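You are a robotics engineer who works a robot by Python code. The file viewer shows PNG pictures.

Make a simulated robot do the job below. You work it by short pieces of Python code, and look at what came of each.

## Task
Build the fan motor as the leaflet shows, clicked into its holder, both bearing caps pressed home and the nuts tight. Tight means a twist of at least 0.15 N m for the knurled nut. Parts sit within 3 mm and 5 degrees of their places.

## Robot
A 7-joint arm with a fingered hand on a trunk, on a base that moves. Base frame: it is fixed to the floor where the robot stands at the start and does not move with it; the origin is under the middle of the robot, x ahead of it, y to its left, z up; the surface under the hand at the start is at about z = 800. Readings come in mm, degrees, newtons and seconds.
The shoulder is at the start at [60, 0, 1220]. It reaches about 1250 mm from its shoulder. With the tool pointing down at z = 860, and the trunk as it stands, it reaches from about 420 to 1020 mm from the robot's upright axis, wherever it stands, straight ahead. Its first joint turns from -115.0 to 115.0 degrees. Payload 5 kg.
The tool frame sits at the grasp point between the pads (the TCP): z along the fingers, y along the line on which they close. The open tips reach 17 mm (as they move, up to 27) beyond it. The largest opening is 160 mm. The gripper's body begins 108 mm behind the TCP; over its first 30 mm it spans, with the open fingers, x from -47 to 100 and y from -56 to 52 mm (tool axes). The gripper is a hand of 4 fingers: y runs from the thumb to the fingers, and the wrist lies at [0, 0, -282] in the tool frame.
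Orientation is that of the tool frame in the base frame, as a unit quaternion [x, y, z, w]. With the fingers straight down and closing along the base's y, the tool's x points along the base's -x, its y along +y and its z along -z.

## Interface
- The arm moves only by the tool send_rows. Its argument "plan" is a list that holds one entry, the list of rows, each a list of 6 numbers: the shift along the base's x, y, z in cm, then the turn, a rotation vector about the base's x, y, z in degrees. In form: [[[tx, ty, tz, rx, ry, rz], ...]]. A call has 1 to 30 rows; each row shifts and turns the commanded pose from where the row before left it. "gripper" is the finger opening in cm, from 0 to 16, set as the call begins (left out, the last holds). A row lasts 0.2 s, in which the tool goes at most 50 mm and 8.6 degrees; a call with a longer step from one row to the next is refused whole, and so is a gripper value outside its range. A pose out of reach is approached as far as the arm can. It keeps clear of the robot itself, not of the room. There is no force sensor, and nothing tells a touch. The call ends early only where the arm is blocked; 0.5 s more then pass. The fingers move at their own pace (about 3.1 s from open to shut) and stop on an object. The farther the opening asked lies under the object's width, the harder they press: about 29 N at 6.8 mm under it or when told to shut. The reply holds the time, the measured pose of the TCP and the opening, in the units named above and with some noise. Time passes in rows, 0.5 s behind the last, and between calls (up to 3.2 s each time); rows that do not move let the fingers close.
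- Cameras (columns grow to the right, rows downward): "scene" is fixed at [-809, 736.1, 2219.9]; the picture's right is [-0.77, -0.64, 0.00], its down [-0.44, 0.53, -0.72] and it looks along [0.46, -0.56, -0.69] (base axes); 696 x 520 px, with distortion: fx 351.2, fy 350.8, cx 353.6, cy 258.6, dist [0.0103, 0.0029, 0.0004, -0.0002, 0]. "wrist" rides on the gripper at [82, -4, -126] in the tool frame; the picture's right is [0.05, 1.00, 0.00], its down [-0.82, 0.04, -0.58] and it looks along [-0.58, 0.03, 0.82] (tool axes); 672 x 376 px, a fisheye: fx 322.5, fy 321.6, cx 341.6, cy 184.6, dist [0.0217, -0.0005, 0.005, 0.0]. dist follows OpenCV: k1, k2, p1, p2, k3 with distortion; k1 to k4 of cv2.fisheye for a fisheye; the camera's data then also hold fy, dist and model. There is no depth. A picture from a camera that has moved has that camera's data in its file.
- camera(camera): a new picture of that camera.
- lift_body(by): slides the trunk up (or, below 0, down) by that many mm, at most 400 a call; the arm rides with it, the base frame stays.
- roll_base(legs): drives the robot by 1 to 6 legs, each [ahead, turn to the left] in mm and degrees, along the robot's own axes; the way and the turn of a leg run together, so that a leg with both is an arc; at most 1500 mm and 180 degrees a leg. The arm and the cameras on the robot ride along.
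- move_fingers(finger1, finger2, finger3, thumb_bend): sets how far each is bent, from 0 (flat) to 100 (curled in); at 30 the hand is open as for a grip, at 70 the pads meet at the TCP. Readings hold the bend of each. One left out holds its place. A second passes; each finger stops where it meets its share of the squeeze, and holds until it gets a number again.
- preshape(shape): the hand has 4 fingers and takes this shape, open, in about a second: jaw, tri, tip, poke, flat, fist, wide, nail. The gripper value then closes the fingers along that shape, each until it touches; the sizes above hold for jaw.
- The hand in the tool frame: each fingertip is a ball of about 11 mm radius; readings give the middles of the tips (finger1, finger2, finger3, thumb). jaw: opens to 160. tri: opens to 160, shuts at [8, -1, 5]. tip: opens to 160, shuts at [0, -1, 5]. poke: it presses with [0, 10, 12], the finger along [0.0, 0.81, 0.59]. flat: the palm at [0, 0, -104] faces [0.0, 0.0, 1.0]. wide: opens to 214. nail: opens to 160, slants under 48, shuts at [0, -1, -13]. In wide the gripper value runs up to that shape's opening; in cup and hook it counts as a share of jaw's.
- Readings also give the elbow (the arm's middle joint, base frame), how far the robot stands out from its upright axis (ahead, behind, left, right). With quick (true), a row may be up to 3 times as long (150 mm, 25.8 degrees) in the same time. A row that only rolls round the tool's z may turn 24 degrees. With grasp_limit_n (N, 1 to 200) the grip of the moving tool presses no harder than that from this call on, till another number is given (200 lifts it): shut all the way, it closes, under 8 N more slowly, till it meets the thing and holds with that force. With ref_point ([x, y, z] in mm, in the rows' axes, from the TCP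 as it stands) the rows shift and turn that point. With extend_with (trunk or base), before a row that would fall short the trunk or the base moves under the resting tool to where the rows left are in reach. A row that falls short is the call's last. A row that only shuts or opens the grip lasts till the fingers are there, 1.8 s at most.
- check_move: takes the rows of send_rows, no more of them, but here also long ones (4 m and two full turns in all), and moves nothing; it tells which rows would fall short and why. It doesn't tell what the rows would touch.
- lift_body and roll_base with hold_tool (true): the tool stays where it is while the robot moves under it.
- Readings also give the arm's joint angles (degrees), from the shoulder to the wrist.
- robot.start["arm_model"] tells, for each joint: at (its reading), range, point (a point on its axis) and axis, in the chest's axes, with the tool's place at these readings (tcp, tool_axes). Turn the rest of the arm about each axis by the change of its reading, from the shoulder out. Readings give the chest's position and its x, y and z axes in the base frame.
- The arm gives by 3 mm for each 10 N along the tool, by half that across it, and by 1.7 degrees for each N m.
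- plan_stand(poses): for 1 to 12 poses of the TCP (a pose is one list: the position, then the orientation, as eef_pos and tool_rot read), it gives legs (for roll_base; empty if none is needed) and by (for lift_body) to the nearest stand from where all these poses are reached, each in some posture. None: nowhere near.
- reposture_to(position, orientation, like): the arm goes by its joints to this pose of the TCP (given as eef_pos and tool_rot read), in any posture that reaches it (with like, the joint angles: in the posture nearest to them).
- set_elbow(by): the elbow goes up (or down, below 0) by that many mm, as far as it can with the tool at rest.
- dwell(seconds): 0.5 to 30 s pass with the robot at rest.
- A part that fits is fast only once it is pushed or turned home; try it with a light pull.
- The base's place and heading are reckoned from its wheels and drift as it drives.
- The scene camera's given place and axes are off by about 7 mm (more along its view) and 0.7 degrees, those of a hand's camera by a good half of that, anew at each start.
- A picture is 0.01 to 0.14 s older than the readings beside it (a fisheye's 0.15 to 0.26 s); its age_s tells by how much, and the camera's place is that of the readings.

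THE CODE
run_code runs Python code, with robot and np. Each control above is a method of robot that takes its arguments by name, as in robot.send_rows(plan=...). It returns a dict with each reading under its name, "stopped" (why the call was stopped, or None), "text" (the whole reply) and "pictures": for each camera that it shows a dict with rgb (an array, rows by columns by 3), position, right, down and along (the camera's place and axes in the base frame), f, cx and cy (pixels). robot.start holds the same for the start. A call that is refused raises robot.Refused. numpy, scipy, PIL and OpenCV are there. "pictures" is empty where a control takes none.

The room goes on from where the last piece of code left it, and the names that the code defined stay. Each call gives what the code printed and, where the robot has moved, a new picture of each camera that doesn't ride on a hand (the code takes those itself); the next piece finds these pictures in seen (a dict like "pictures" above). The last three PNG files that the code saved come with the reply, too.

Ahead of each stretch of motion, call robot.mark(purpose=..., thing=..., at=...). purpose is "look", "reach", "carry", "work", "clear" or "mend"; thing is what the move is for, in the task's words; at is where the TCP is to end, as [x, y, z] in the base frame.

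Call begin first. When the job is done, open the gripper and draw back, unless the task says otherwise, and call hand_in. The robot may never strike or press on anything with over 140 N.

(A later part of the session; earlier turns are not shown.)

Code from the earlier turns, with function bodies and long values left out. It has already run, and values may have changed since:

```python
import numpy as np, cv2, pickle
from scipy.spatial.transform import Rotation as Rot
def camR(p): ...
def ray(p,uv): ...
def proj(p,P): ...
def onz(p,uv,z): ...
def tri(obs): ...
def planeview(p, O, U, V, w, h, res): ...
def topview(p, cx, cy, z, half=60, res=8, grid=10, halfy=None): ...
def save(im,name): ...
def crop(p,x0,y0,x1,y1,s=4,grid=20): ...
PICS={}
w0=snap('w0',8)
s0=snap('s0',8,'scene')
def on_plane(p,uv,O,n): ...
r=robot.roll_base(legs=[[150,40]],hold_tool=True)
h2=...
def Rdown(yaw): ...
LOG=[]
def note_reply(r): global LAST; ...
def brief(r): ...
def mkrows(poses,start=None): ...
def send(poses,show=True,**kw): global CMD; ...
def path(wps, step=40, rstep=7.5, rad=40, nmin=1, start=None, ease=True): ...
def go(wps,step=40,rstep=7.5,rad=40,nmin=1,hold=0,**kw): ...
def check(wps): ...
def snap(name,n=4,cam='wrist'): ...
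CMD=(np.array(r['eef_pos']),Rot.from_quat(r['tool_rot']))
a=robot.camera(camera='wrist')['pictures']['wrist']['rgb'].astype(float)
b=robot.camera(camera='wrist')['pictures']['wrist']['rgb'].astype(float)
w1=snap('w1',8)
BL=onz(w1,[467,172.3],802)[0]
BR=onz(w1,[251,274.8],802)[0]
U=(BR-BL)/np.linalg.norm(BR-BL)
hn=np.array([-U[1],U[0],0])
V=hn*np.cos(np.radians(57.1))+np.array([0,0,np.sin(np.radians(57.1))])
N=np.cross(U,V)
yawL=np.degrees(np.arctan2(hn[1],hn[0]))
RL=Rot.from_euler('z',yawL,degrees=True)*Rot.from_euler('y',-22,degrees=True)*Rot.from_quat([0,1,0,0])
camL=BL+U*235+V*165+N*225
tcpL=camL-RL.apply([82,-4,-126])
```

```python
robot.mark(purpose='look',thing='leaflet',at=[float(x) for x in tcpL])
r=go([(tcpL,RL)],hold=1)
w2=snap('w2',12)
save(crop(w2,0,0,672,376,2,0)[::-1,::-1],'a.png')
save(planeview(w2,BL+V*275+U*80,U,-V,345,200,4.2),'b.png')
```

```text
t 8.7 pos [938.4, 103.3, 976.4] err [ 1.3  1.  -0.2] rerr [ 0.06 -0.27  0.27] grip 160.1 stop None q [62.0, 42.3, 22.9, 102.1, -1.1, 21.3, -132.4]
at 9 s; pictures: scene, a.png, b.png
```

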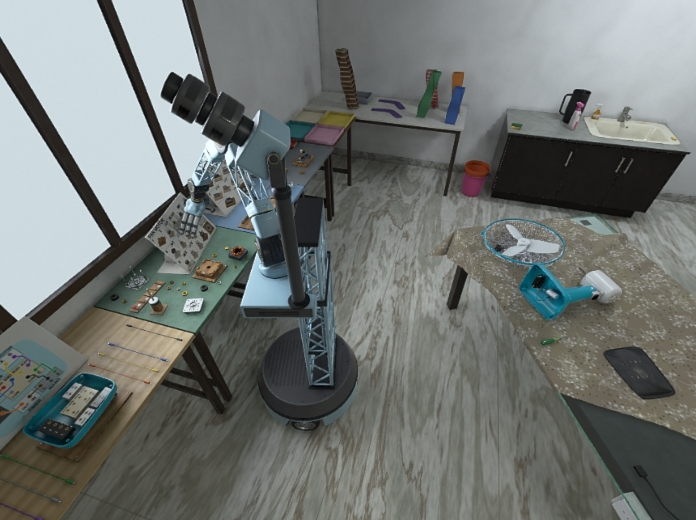

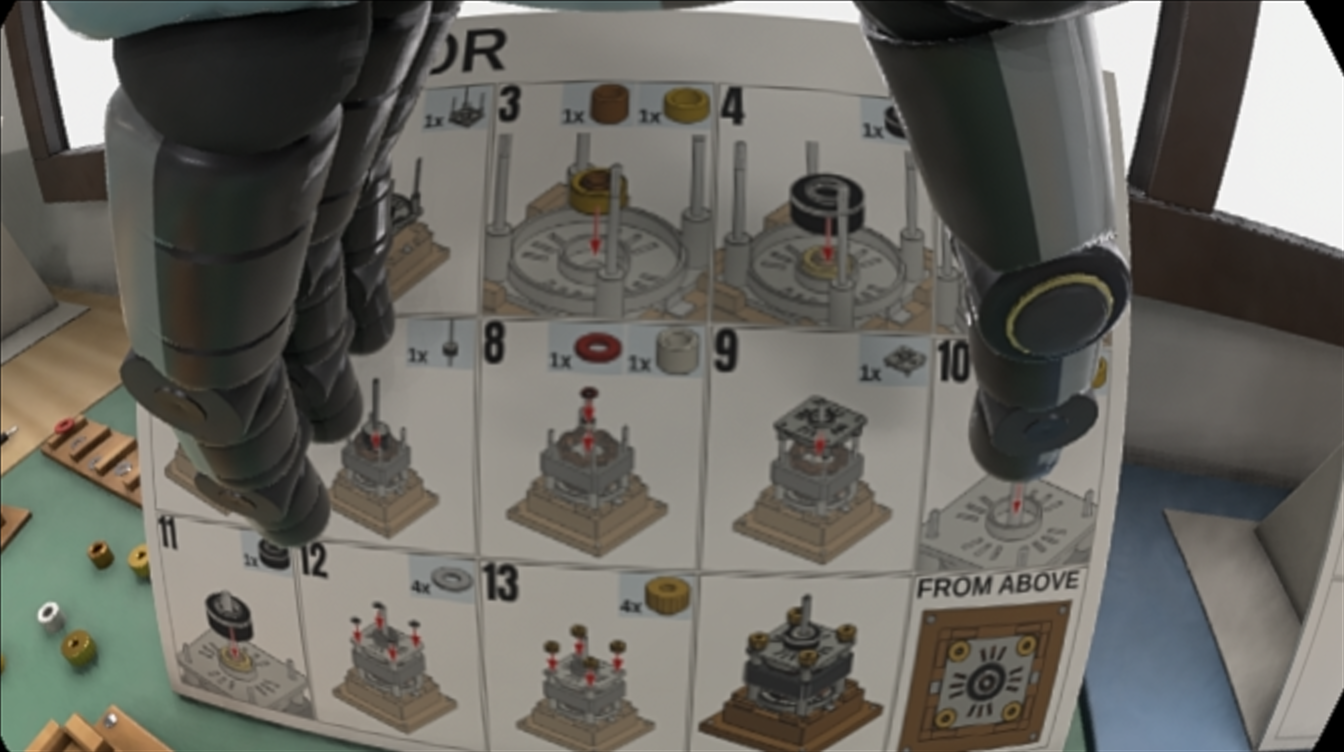

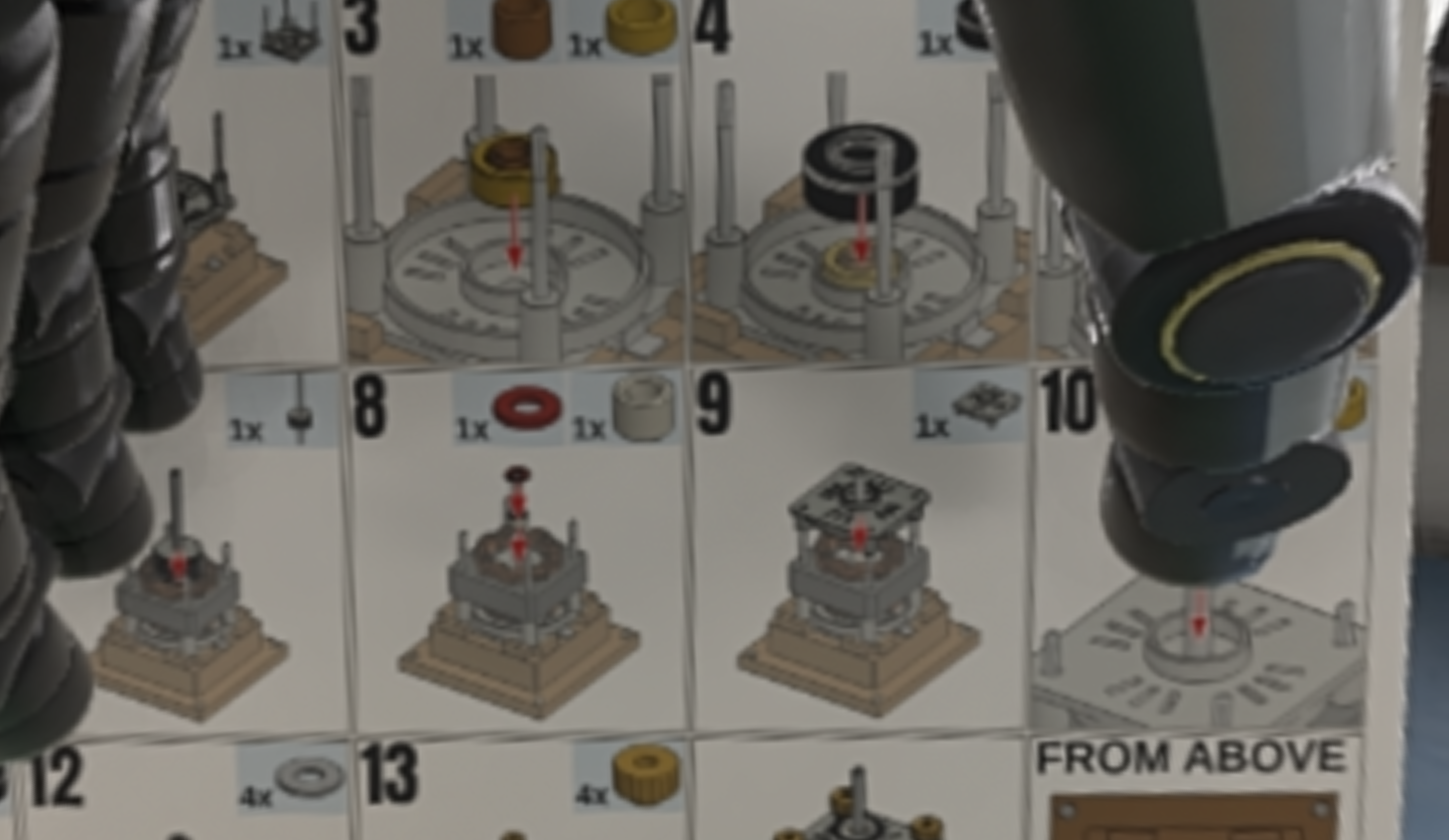

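```python
w2=snap('w2',30)
def sharpen(im,s=3,a=0.8):
    im=im.astype(np.float32); return im+a*(im-cv2.GaussianBlur(im,(0,0),s))
save(sharpen(planeview(w2,BL+V*285+U*160,U,-V,170,190,7),6)*1.3,'a.png')
save(sharpen(planeview(w2,BL+V*100+U*0,U,-V,250,100,5.6),5)*1.3,'b.png')
save(sharpen(planeview(w2,BL+V*100+U*240,U,-V,175,100,8),7)*1.3,'c.png')
```

```text
at 9 s; pictures: a.png, b.png, c.png
```

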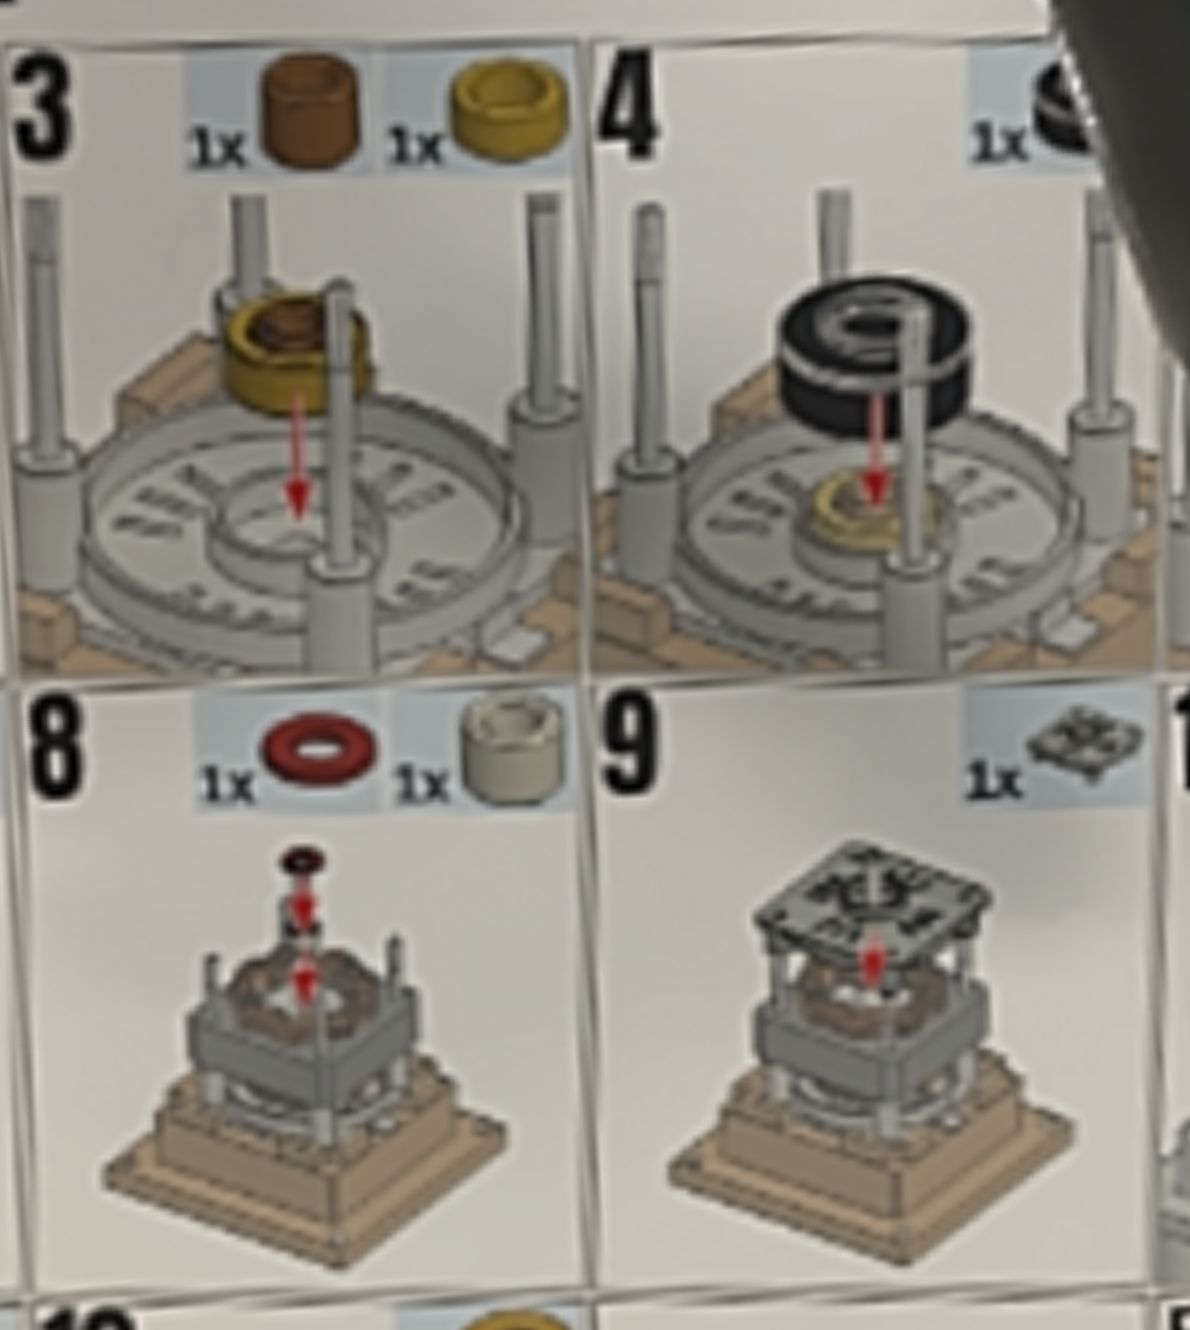

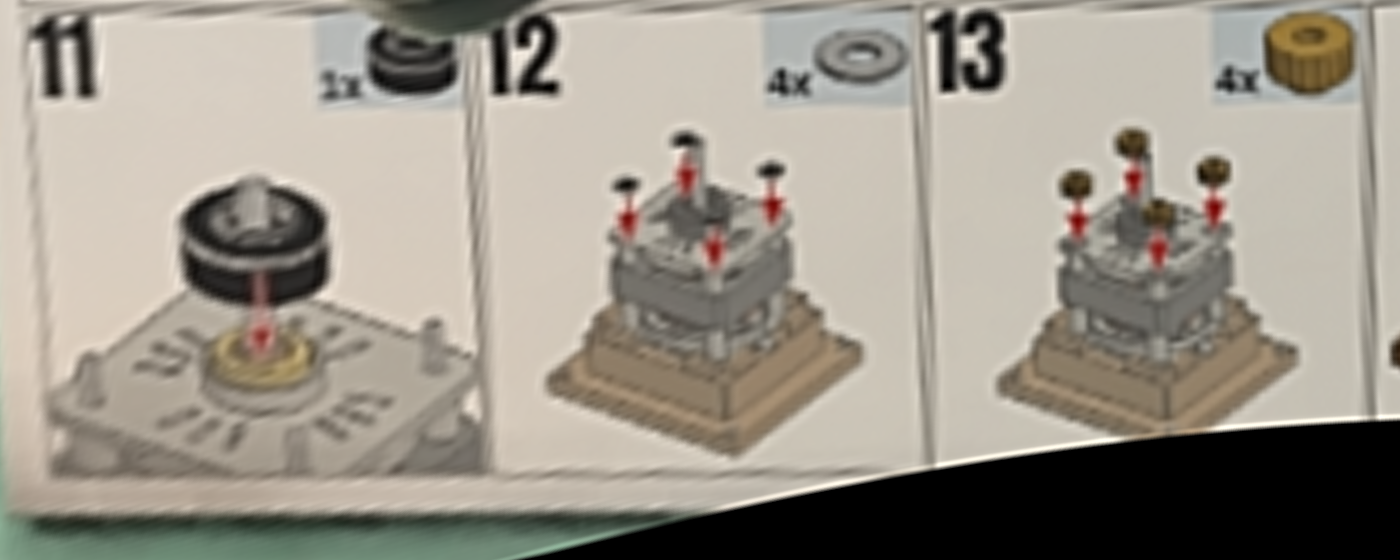

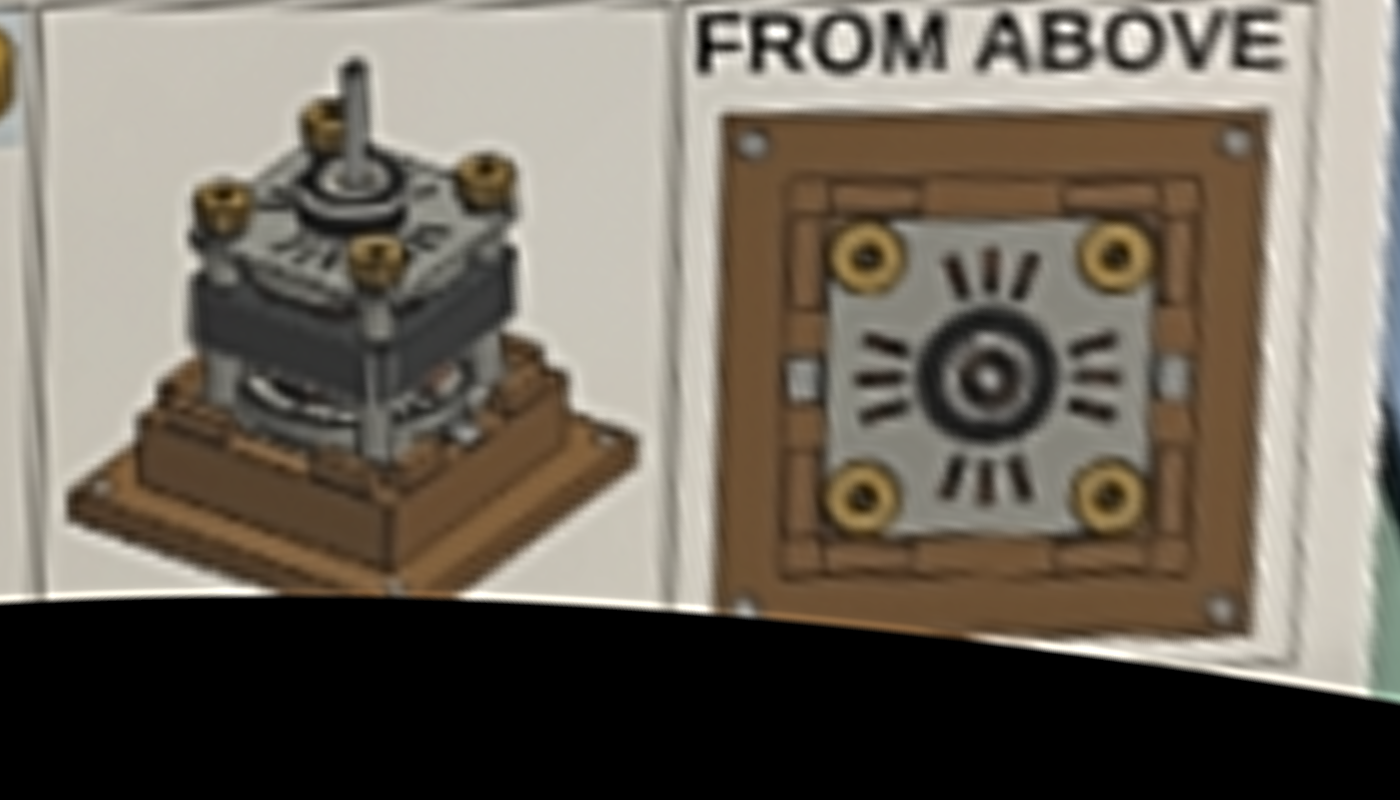

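```python
def height(p,uv,xy):
    d=ray(p,uv)[0]; o=np.array(p['position']); t=((np.array(xy)-o[:2])@d[:2])/(d[:2]@d[:2]); return o+d*t
sc=lambda u,v:[80+u/6-.5,170+v/6-.5]
b=onz(s0,sc(472,835),806)[0]; print(b,height(s0,sc(402,713),b[:2]),height(s0,sc(440,780),b[:2]))
b=onz(s0,sc(400,655),806)[0]; print(b,height(s0,sc(364,602),b[:2]))
print(onz(s0,[sc(338,672),sc(270,685),sc(345,717),sc(412,657)],804))
save(sharpen(crop(w2,560,40,672,200,8,20)[::-1,::-1],6)*1.3,'a.png')
```

```text
[666.41363671 513.38970812 806.        ] [665.97230044 510.50419888 958.53819662] [666.25195406 512.32380991 877.26457914]
[914.22885959 449.48643146 806.        ] [914.70077804 452.35323488 877.03639016]
[[939.06115721 495.24658252 804.        ]
 [970.05590834 541.78408024 804.        ]
 [880.73004524 517.37722494 804.        ]
 [905.87303162 443.3451376  804.        ]]
at 9 s; pictures: a.png
```

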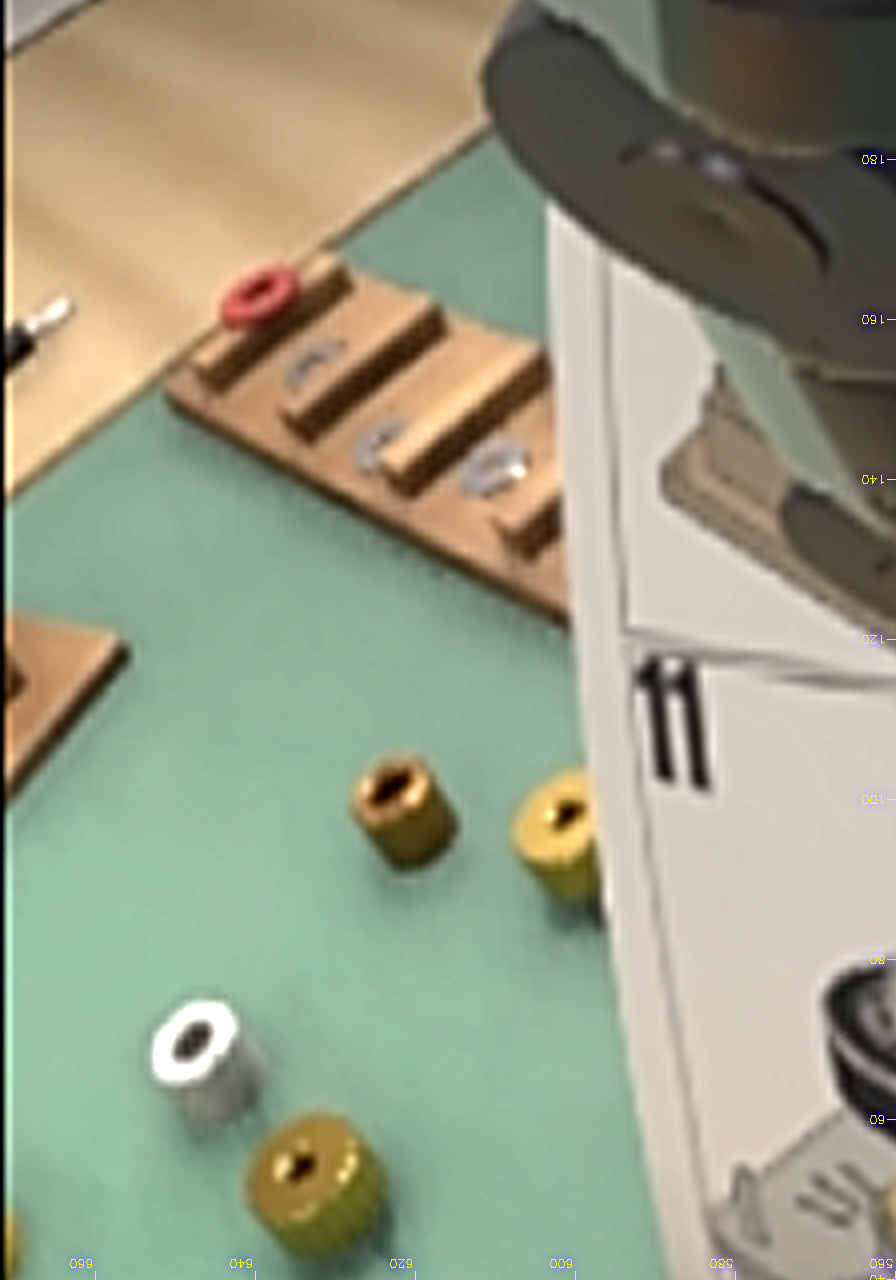

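```python
T=np.array([830,505,990.])
wps=[([790,250,1030],Rdown(32)),([770,440,1030],Rdown(25)),(T,Rdown(20))]
ps=path(wps,rad=80)
TLn=BL+V*295
for p,R in ps:
    pts=np.array([p+R.apply(q) for q in ([-45,101,17],[-12,-106,17],[-12,-106,-60],[-50,0,-167],[-45,101,-60])])
    u=(pts-BL)@U; n=(pts-BL)@N; v=(pts-BL)@V
    d=np.sqrt(np.maximum(-u,0)**2+np.maximum(v-295,0)**2+n**2)
    print(p.round(),d.min().round(),end='; ')
check(wps)
robot.mark(purpose='reach',thing='rear end shield with studs',at=[932,508,815])
r=go(wps,rad=80,hold=1)
w3=snap('w3',12)
save(crop(w3,0,0,672,376,2,0)[::-1,::-1],'a.png')
save(topview(w3,870,520,804,130,4,20,halfy=160),'b.png')
```

```text
[924. 115. 981.] 38.0; [899. 141. 991.] 44.0; [ 873.  167. 1000.] 51.0; [ 847.  193. 1009.] 57.0; [ 823.  220. 1018.] 68.0; [ 804.  251. 1024.] 88.0; [ 790.  286. 1028.] 99.0; [ 782.  323. 1030.] 88.0; [ 778.  360. 1030.] 74.0; [ 777.  398. 1029.] 58.0; [ 781.  434. 1024.] 43.0; [ 795.  467. 1013.] 40.0; [818. 492. 998.] 49.0; [830. 505. 990.] 50.0; every row is in reach
fingertips at the last pose, as now bent (base frame): [[771.0, 580.0, 983.0], [800.0, 590.0, 983.0], [828.0, 601.0, 983.0], [862.0, 420.0, 985.0]]
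t 11.9 pos [830.2, 504.7, 989.5] err [ 0.2 -0.3 -0.5] rerr [-0.34 -0.06  0.28] grip 160.1 stop None q [11.4, 46.2, 5.2, 84.0, -5.2, 50.3, -73.8]
at 12 s; pictures: scene, a.png, b.png
```

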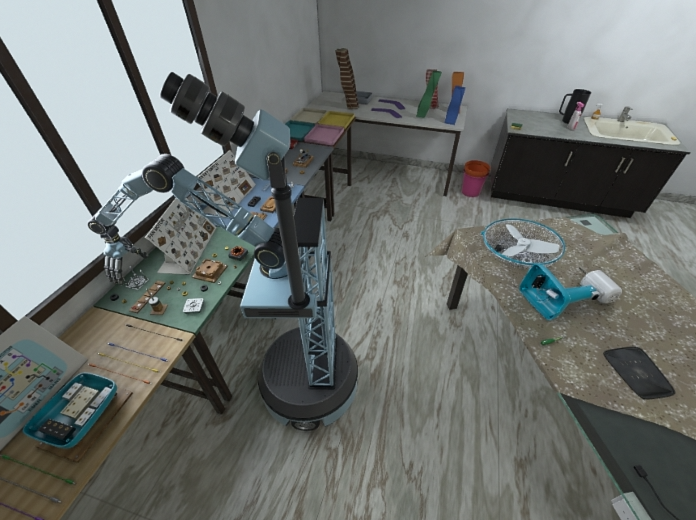

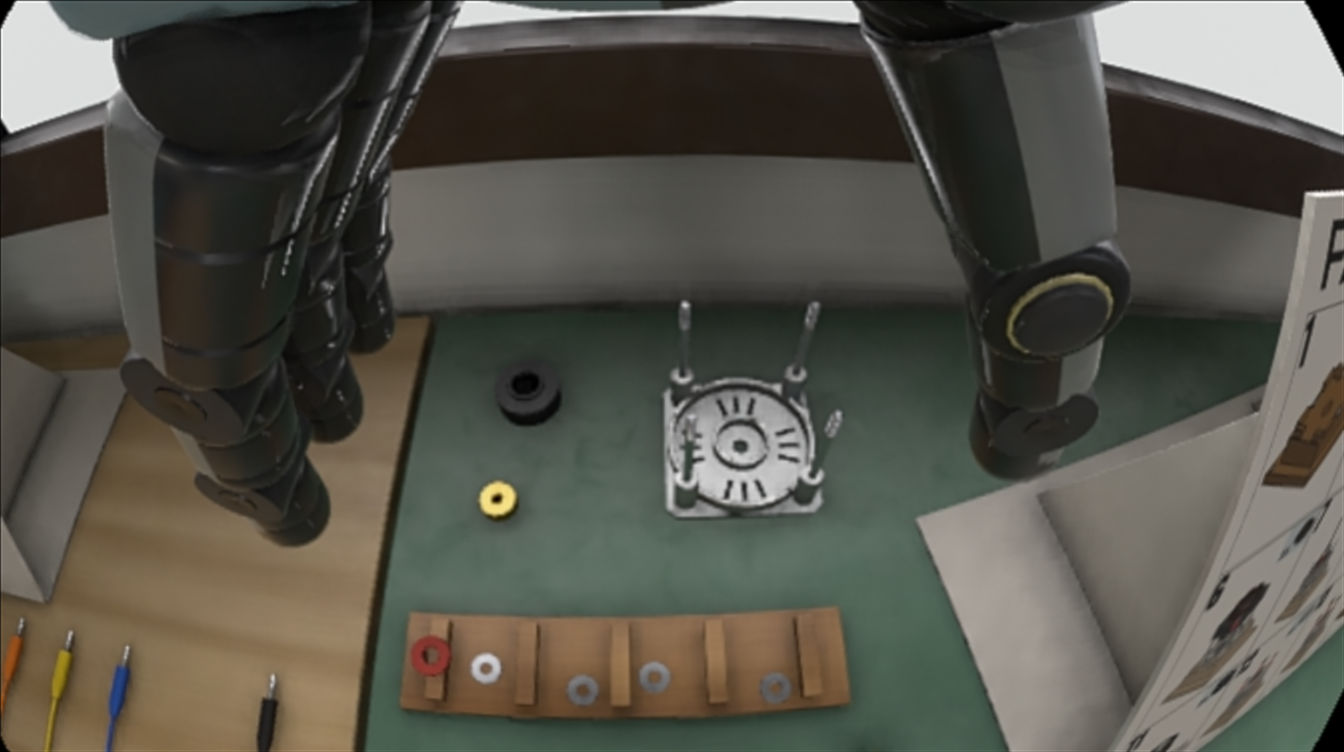

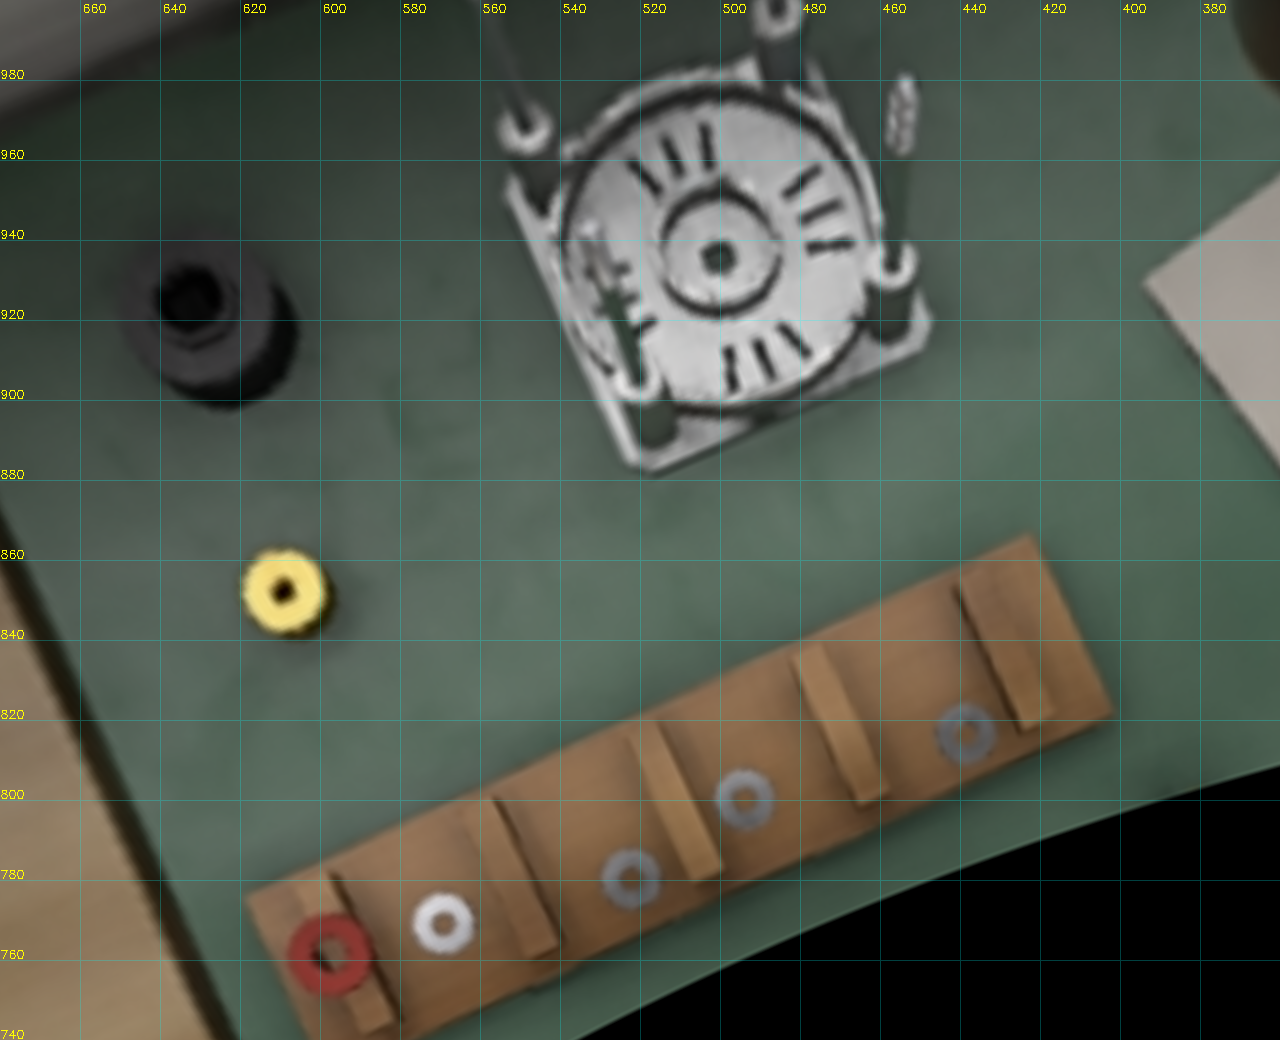

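```python
# nominal mount from replies
Ms=[];ts=[]
for p in (w1,w2,w3):
    R=Rot.from_quat(p['reply']['tool_rot']); e=np.array(p['reply']['eef_pos'])
    Ms.append(R.as_matrix().T@camR(p)); ts.append(R.inv().apply(p['position']-e))
    print(ts[-1].round(2),Ms[-1].T.round(4).tolist())
print([l['fingertips'] for l in LOG])
def toolcam(p,t,M):
    q=dict(p); q['position']=np.array(t); q['right'],q['down'],q['along']=M.T; return q
def sphere_outline(p,C,r,n=72):
    o=np.array(p['position']); d=np.array(C)-o; D=np.linalg.norm(d); d/=D
    a=np.cross(d,[1,0,0.3]); a/=np.linalg.norm(a); b=np.cross(d,a)
    th=np.linspace(0,2*np.pi,n); rr=r*np.sqrt(1-(r/D)**2)
    return proj(p,o+d*(D-r*r/D)+rr*(np.cos(th)[:,None]*a+np.sin(th)[:,None]*b))
def overlay(p,box,s,curves,gain=1.0,gamma=1.0,grid=20,col=(255,0,0),dots=True):
    q=dict(p); q['rgb']=255*(np.clip(p['rgb']*gain,0,255)/255)**gamma
    im=crop(q,*box,s,grid)
    for c in curves:
        c=(np.atleast_2d(c)-np.array(box[:2]))*s
        for x,y in c:
            if abs(x)<1e4 and abs(y)<1e4: cv2.circle(im,(int(round(x*16)),int(round(y*16))),16 if len(c)>1 else 40,col,-1,cv2.LINE_AA,4)
    return im
M0=Rot.from_matrix(np.mean(Ms,0)).as_matrix(); t0=np.mean(ts,0)
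tc=toolcam(w3,t0,M0)
tips=np.mean([l['fingertips'] for l in LOG]+[robot.start['fingertips']],0); print(tips)
cs=[sphere_outline(tc,c,11) for c in tips]
save(np.hstack([overlay(w3,(110,90,220,230),6,cs,gamma=.6),overlay(w3,(460,90,570,230),6,cs,gamma=.6)]),'a.png')
```

```text
[  80.72   -3.1  -124.65] [[0.0538, 0.9985, 0.0], [-0.816, 0.044, -0.5764], [-0.5757, 0.0309, 0.8171]]
[  80.64   -2.71 -126.01] [[0.0492, 0.9987, 0.0033], [-0.8174, 0.0423, -0.5747], [-0.574, 0.0255, 0.8184]]
[  81.5    -4.27 -127.29] [[0.0512, 0.9987, -0.0011], [-0.8159, 0.0413, -0.5767], [-0.5759, 0.0306, 0.8169]]
[[[29.8, 89.2, 6.0], [-0.5, 90.6, 6.2], [-30.4, 89.5, 5.8], [0.5, -91.2, 3.5]], [[29.8, 89.2, 6.0], [-0.5, 90.6, 6.2], [-30.4, 89.5, 5.8], [0.5, -91.2, 3.5]], [[29.8, 89.2, 6.0], [-0.5, 90.6, 6.2], [-30.4, 89.5, 5.8], [0.5, -91.2, 3.5]]]
[[ 29.725  89.475   6.275]
 [ -0.475  90.35    6.35 ]
 [-30.25   89.6     6.075]
 [  0.5   -91.2     3.5  ]]
at 12 s; pictures: a.png
```

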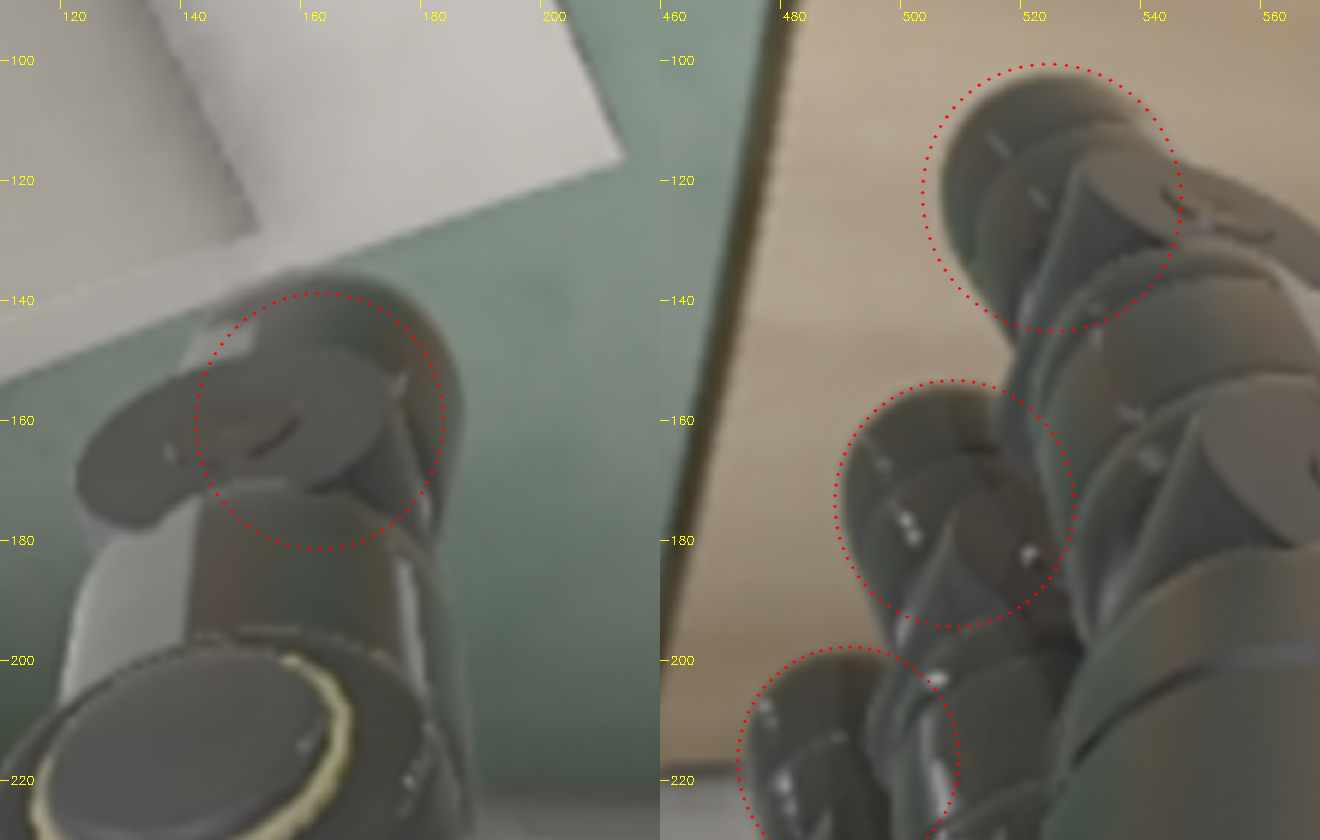

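```python
for p in (w0,w1,w2,w3):
    Rt=Rot.from_matrix(camR(p)@M0.T); e=p['position']-Rt.apply([82,-4,-126])
    if 'cmd' in p: print(e.round(2),p['cmd'][0].round(2),(Rt*p['cmd'][1].inv()).as_rotvec(degrees=True).round(2),p['reply']['eef_pos'])
    else: print(e.round(2),Rt.as_quat())
q=dict(w3); 
save(overlay(w3,(245,105,355,235),9,[],gamma=.8,grid=10),'a.png')
save(overlay(w1,(345,50,495,195),8,[],gamma=1,grid=10),'b.png')
```

```text
[ 634.25   73.51 1047.4 ] [3.03560841e-04 9.99999581e-01 6.48168295e-04 5.70183157e-04]
[ 635.12   80.71 1045.9 ] [ 633.8   79.5 1047.2] [ 0.04 -0.03  0.13] [633.8, 79.5, 1047.2]
[938.83 104.6  976.73] [937.15 102.31 976.64] [-0.06 -0.26  0.09] [938.4, 103.3, 976.4]
[830.79 504.89 990.87] [830. 505. 990.] [-0.22 -0.07  0.27] [830.2, 504.7, 989.5]
at 12 s; pictures: a.png, b.png
```

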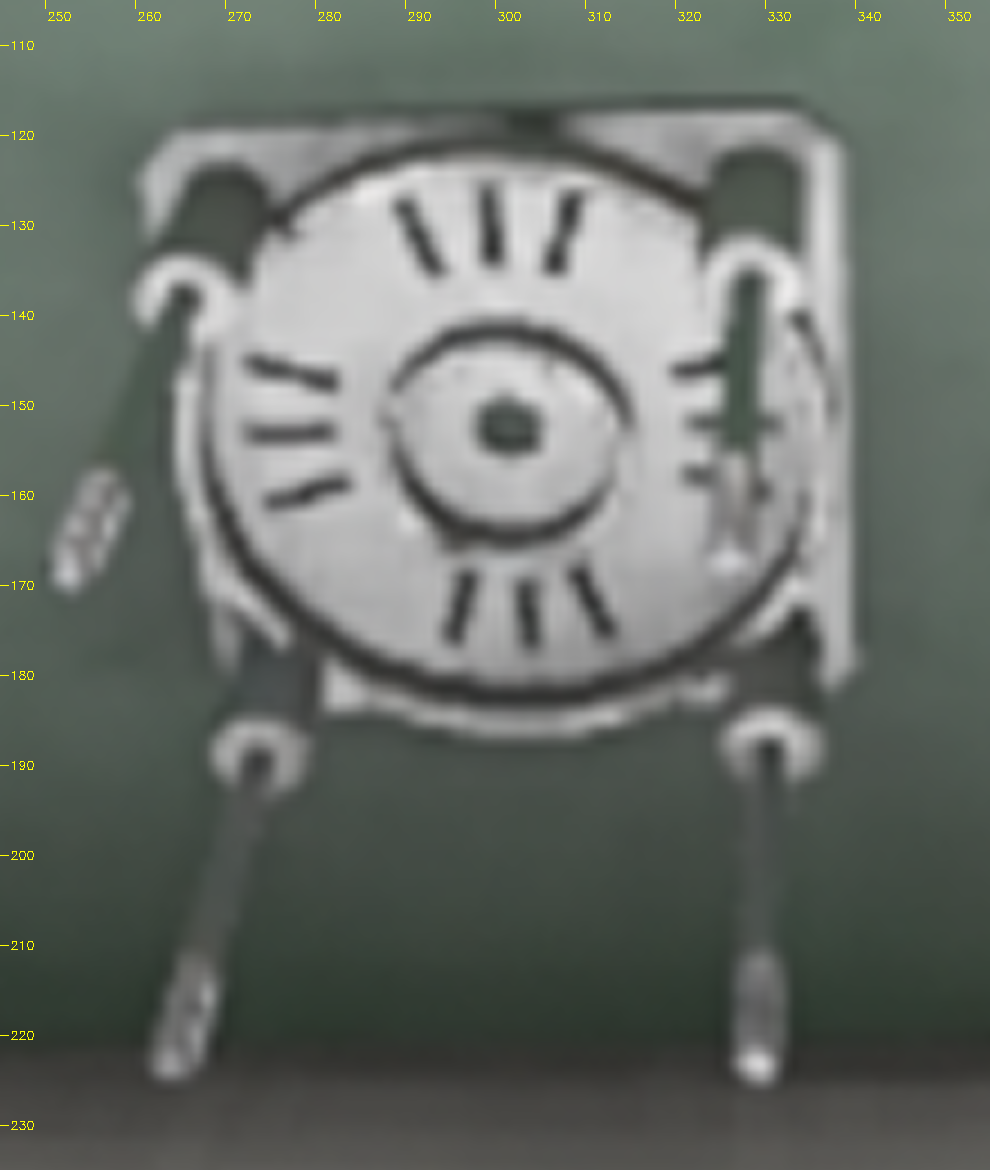

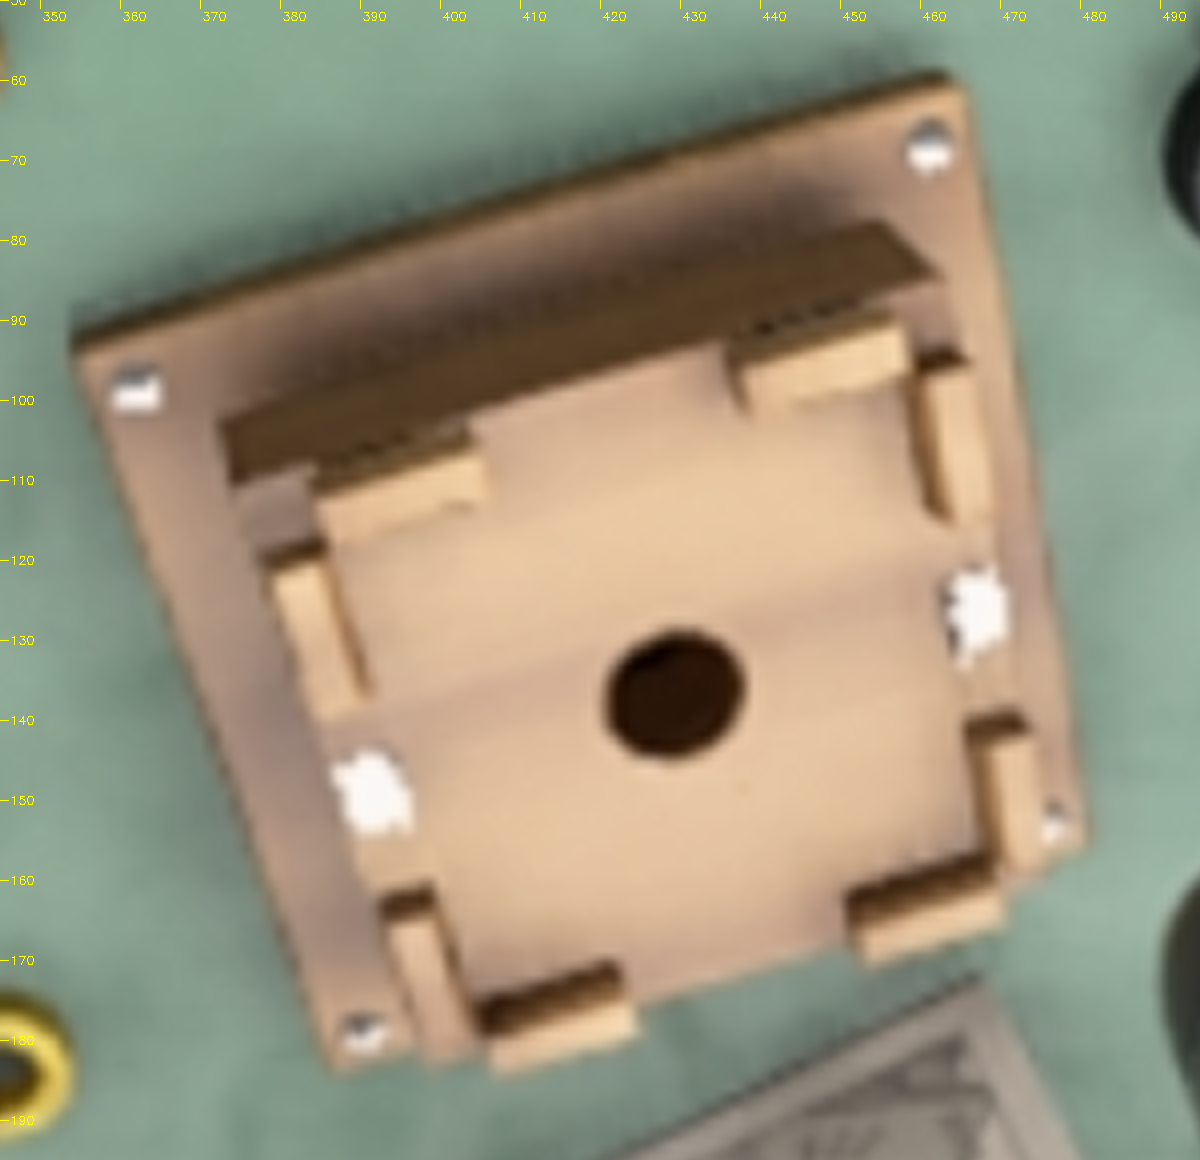

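```python
from scipy.optimize import least_squares
def rz(a): a=np.radians(a); return np.array([[np.cos(a),-np.sin(a),0],[np.sin(a),np.cos(a),0],[0,0,1]])
def circle(c,r,z=None,n=60):
    th=np.linspace(0,2*np.pi,n); c=np.array(c,float)
    return np.stack([c[0]+r*np.cos(th),c[1]+r*np.sin(th),np.full(n,c[2] if z is None else z)],1)
def poly(P,n=20,close=True):
    P=np.array(P,float); Q=np.roll(P,-1,0)
    return np.vstack([np.linspace(a,b,n) for a,b in list(zip(P,Q))[:None if close else -1]])
sg=np.array([[-1,-1],[-1,1],[1,-1],[1,1]])
uvp=np.array([[183,297],[749,278],[259,759],[770,744]])/9+[245,105]
uvs=np.array([[68,574],[730,557],[172,1062],[758,1065]])/9+[245,105]
def f(x):
    c=np.array([x[0],x[1],0]); R=rz(x[2])
    P=c+np.c_[sg*x[3],np.full(4,x[4])]@R.T; S=c+np.c_[sg*x[3],np.full(4,x[5])]@R.T
    return np.r_[(proj(w3,P)-uvp).ravel(),(proj(w3,S)-uvs).ravel(),proj(w3,c+[0,0,803])[0]-[301.4,152.4]]
so=least_squares(f,[935,500,20,32,825,875]); x=so.x; print(x,so.fun.round(1))
c=np.array([x[0],x[1],0]); R=rz(x[2])
cs=[proj(w3,circle(c,38,813)),proj(w3,circle(c,40,813)),proj(w3,circle(c,15,808)),proj(w3,circle(c,13,808)),proj(w3,c+poly([[-41,-41,803],[-41,41,803],[41,41,803],[41,-41,803]])@R.T)]
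save(overlay(w3,(245,105,355,235),9,cs,gamma=.8,grid=10),'a.png')
# holder
o=np.array([345,50])
uvb=np.array([[72,357],[963,86],[334,1074],[1090,848]])/8+o
uvsx=np.array([[136,392],[928,146],[363,1032],[1055,822]])/8+o
uvt=np.array([[232,487],[944,277],[420,1063],[1022,886]])/8+o
def f2(x):
    c=np.array([x[0],x[1],0]); R=rz(x[2])
    B=c+np.c_[sg*x[3],np.full(4,806)]@R.T; S=c+np.c_[sg*x[4],np.full(4,807)]@R.T; T=c+np.c_[sg*x[5],np.full(4,x[6])]@R.T
    return np.r_[(proj(w1,B)-uvb).ravel(),(proj(w1,S)-uvsx).ravel(),(proj(w1,T)-uvt).ravel(),proj(w1,c+[0,0,x[6]])[0]-(np.array([675,695])/8+o)]
so=least_squares(f2,[712,190,22,70,60,50,830]); print(so.x,so.fun.round(1))
H0=so.x
save(topview(w1,H0[0],H0[1],H0[6]+6,70,8,10),'b.png')
```

```text
[935.88738827 500.7149687   24.45085625  32.05499185 827.71445499
 885.78523468] [ 0.3  0.   0.1  0.2  0.2 -0.4  0.3  0.4 -0.3 -0.4 -0.5 -0.1 -0.   0.4
 -0.2 -0.1  0.5  0.1]
[713.27314887 191.37066712  24.20466073  69.63405136  62.22390568
  52.47823152 833.54444245] [ 0.1 -0.2 -0.3  0.1 -0.3  0.3 -0.3  0.3  0.1 -0.8 -0.1  0.1 -0.1  0.3
 -1.1  1.   0.4  0.2 -0.7  0.   0.6 -0.   2.2 -0.9 -0.5 -0.2]
at 12 s; pictures: a.png, b.png
```

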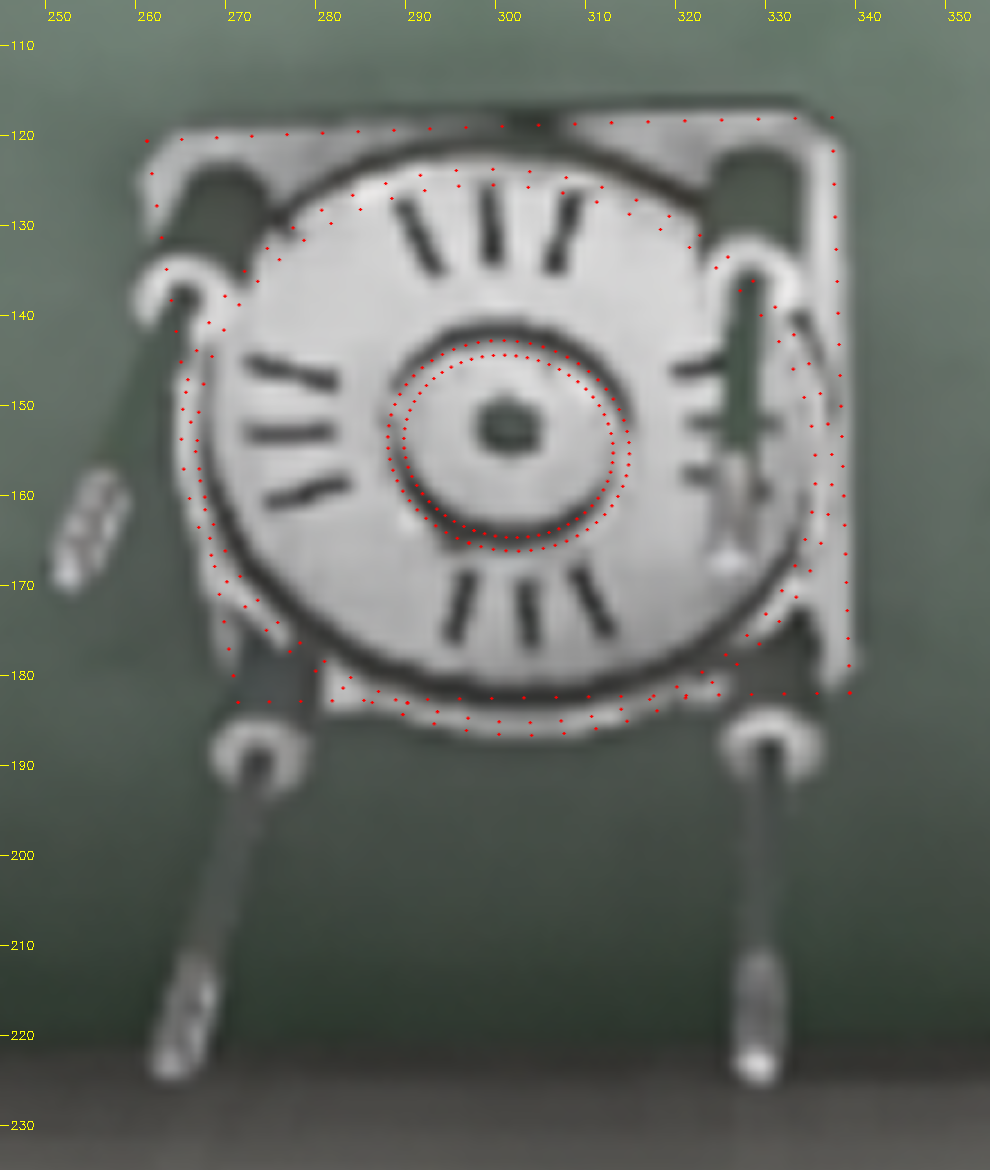

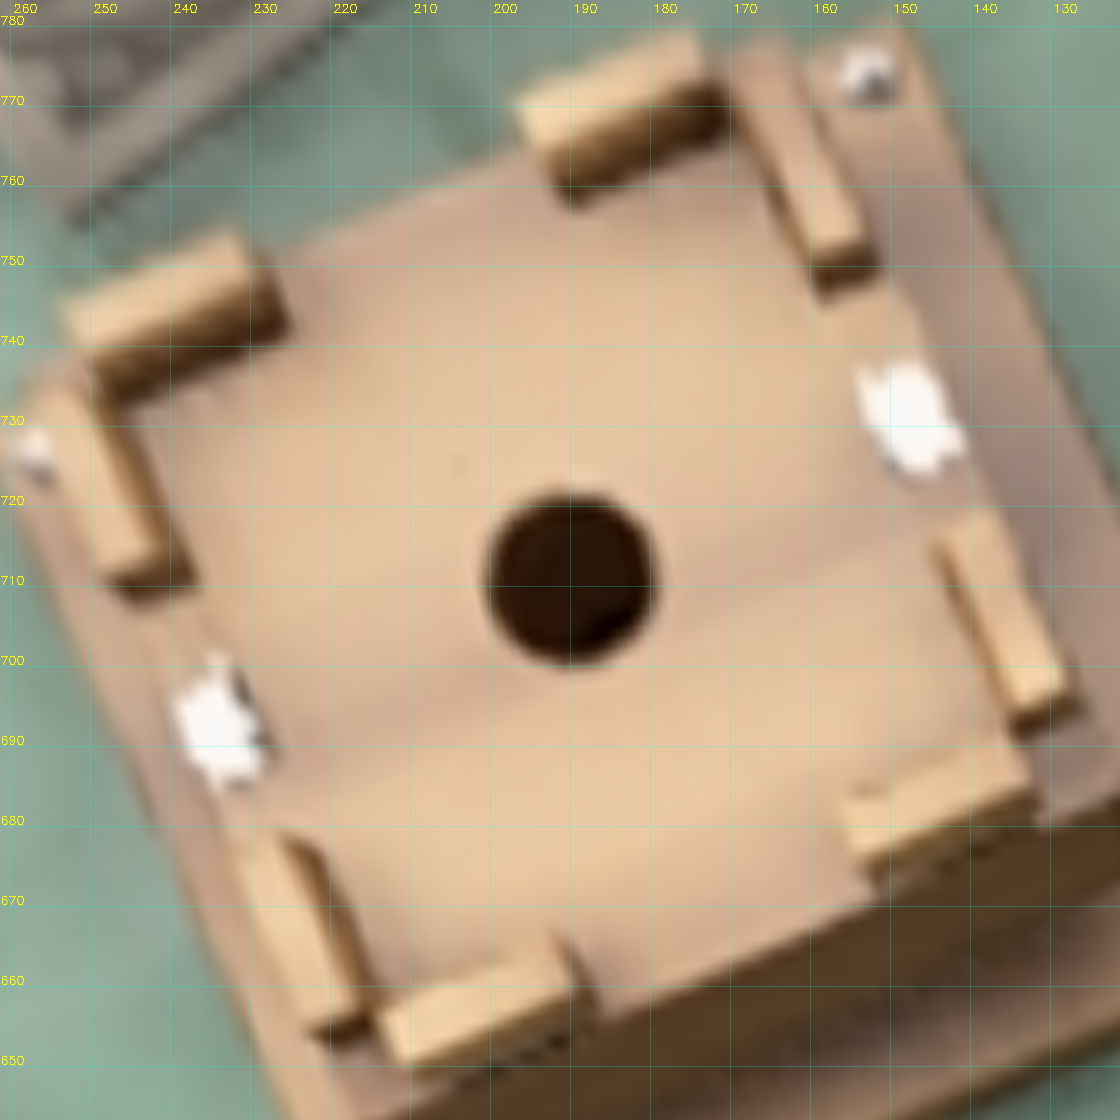

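```python
r=robot.preshape(shape='tip'); note_reply(r); print(r['text'])
w4=snap('w4',6)
save(crop(w4,0,0,672,376,2,0)[::-1,::-1],'a.png')
```

```text
t: 12.8
eef_pos: [830.1, 504.9, 989.4]
tool_rot: [-0.177, 0.984, -0.002, 0.001]
grip_width: 160.1
shape: tip
bend: [4.0, 30.0, 4.0, 26.0]
fingertips: [[30.0, 121.7, -13.2], [-0.5, 90.6, 6.2], [-30.1, 122.9, -14.2], [-0.3, -93.4, 4.2]]
joint angles: [11.4, 46.1, 5.3, 84.2, -5.2, 50.0, -73.8]
elbow: [521.6, 284.7, 1534.9]
trunk travel left (down, up): [-575.0, 415.0]
robot x, y, heading: [139.4, 44.9, 40.5]
stands out: [908.0, 310.0, 350.0, 350.0]
chest position: [138.3, 49.9, 1219.5]
chest axes: [[0.7554, 0.6553, -0.0001], [-0.6553, 0.7554, 0.0], [0.0001, 0.0001, 1.0]]
at 13 s; pictures: scene, a.png
```

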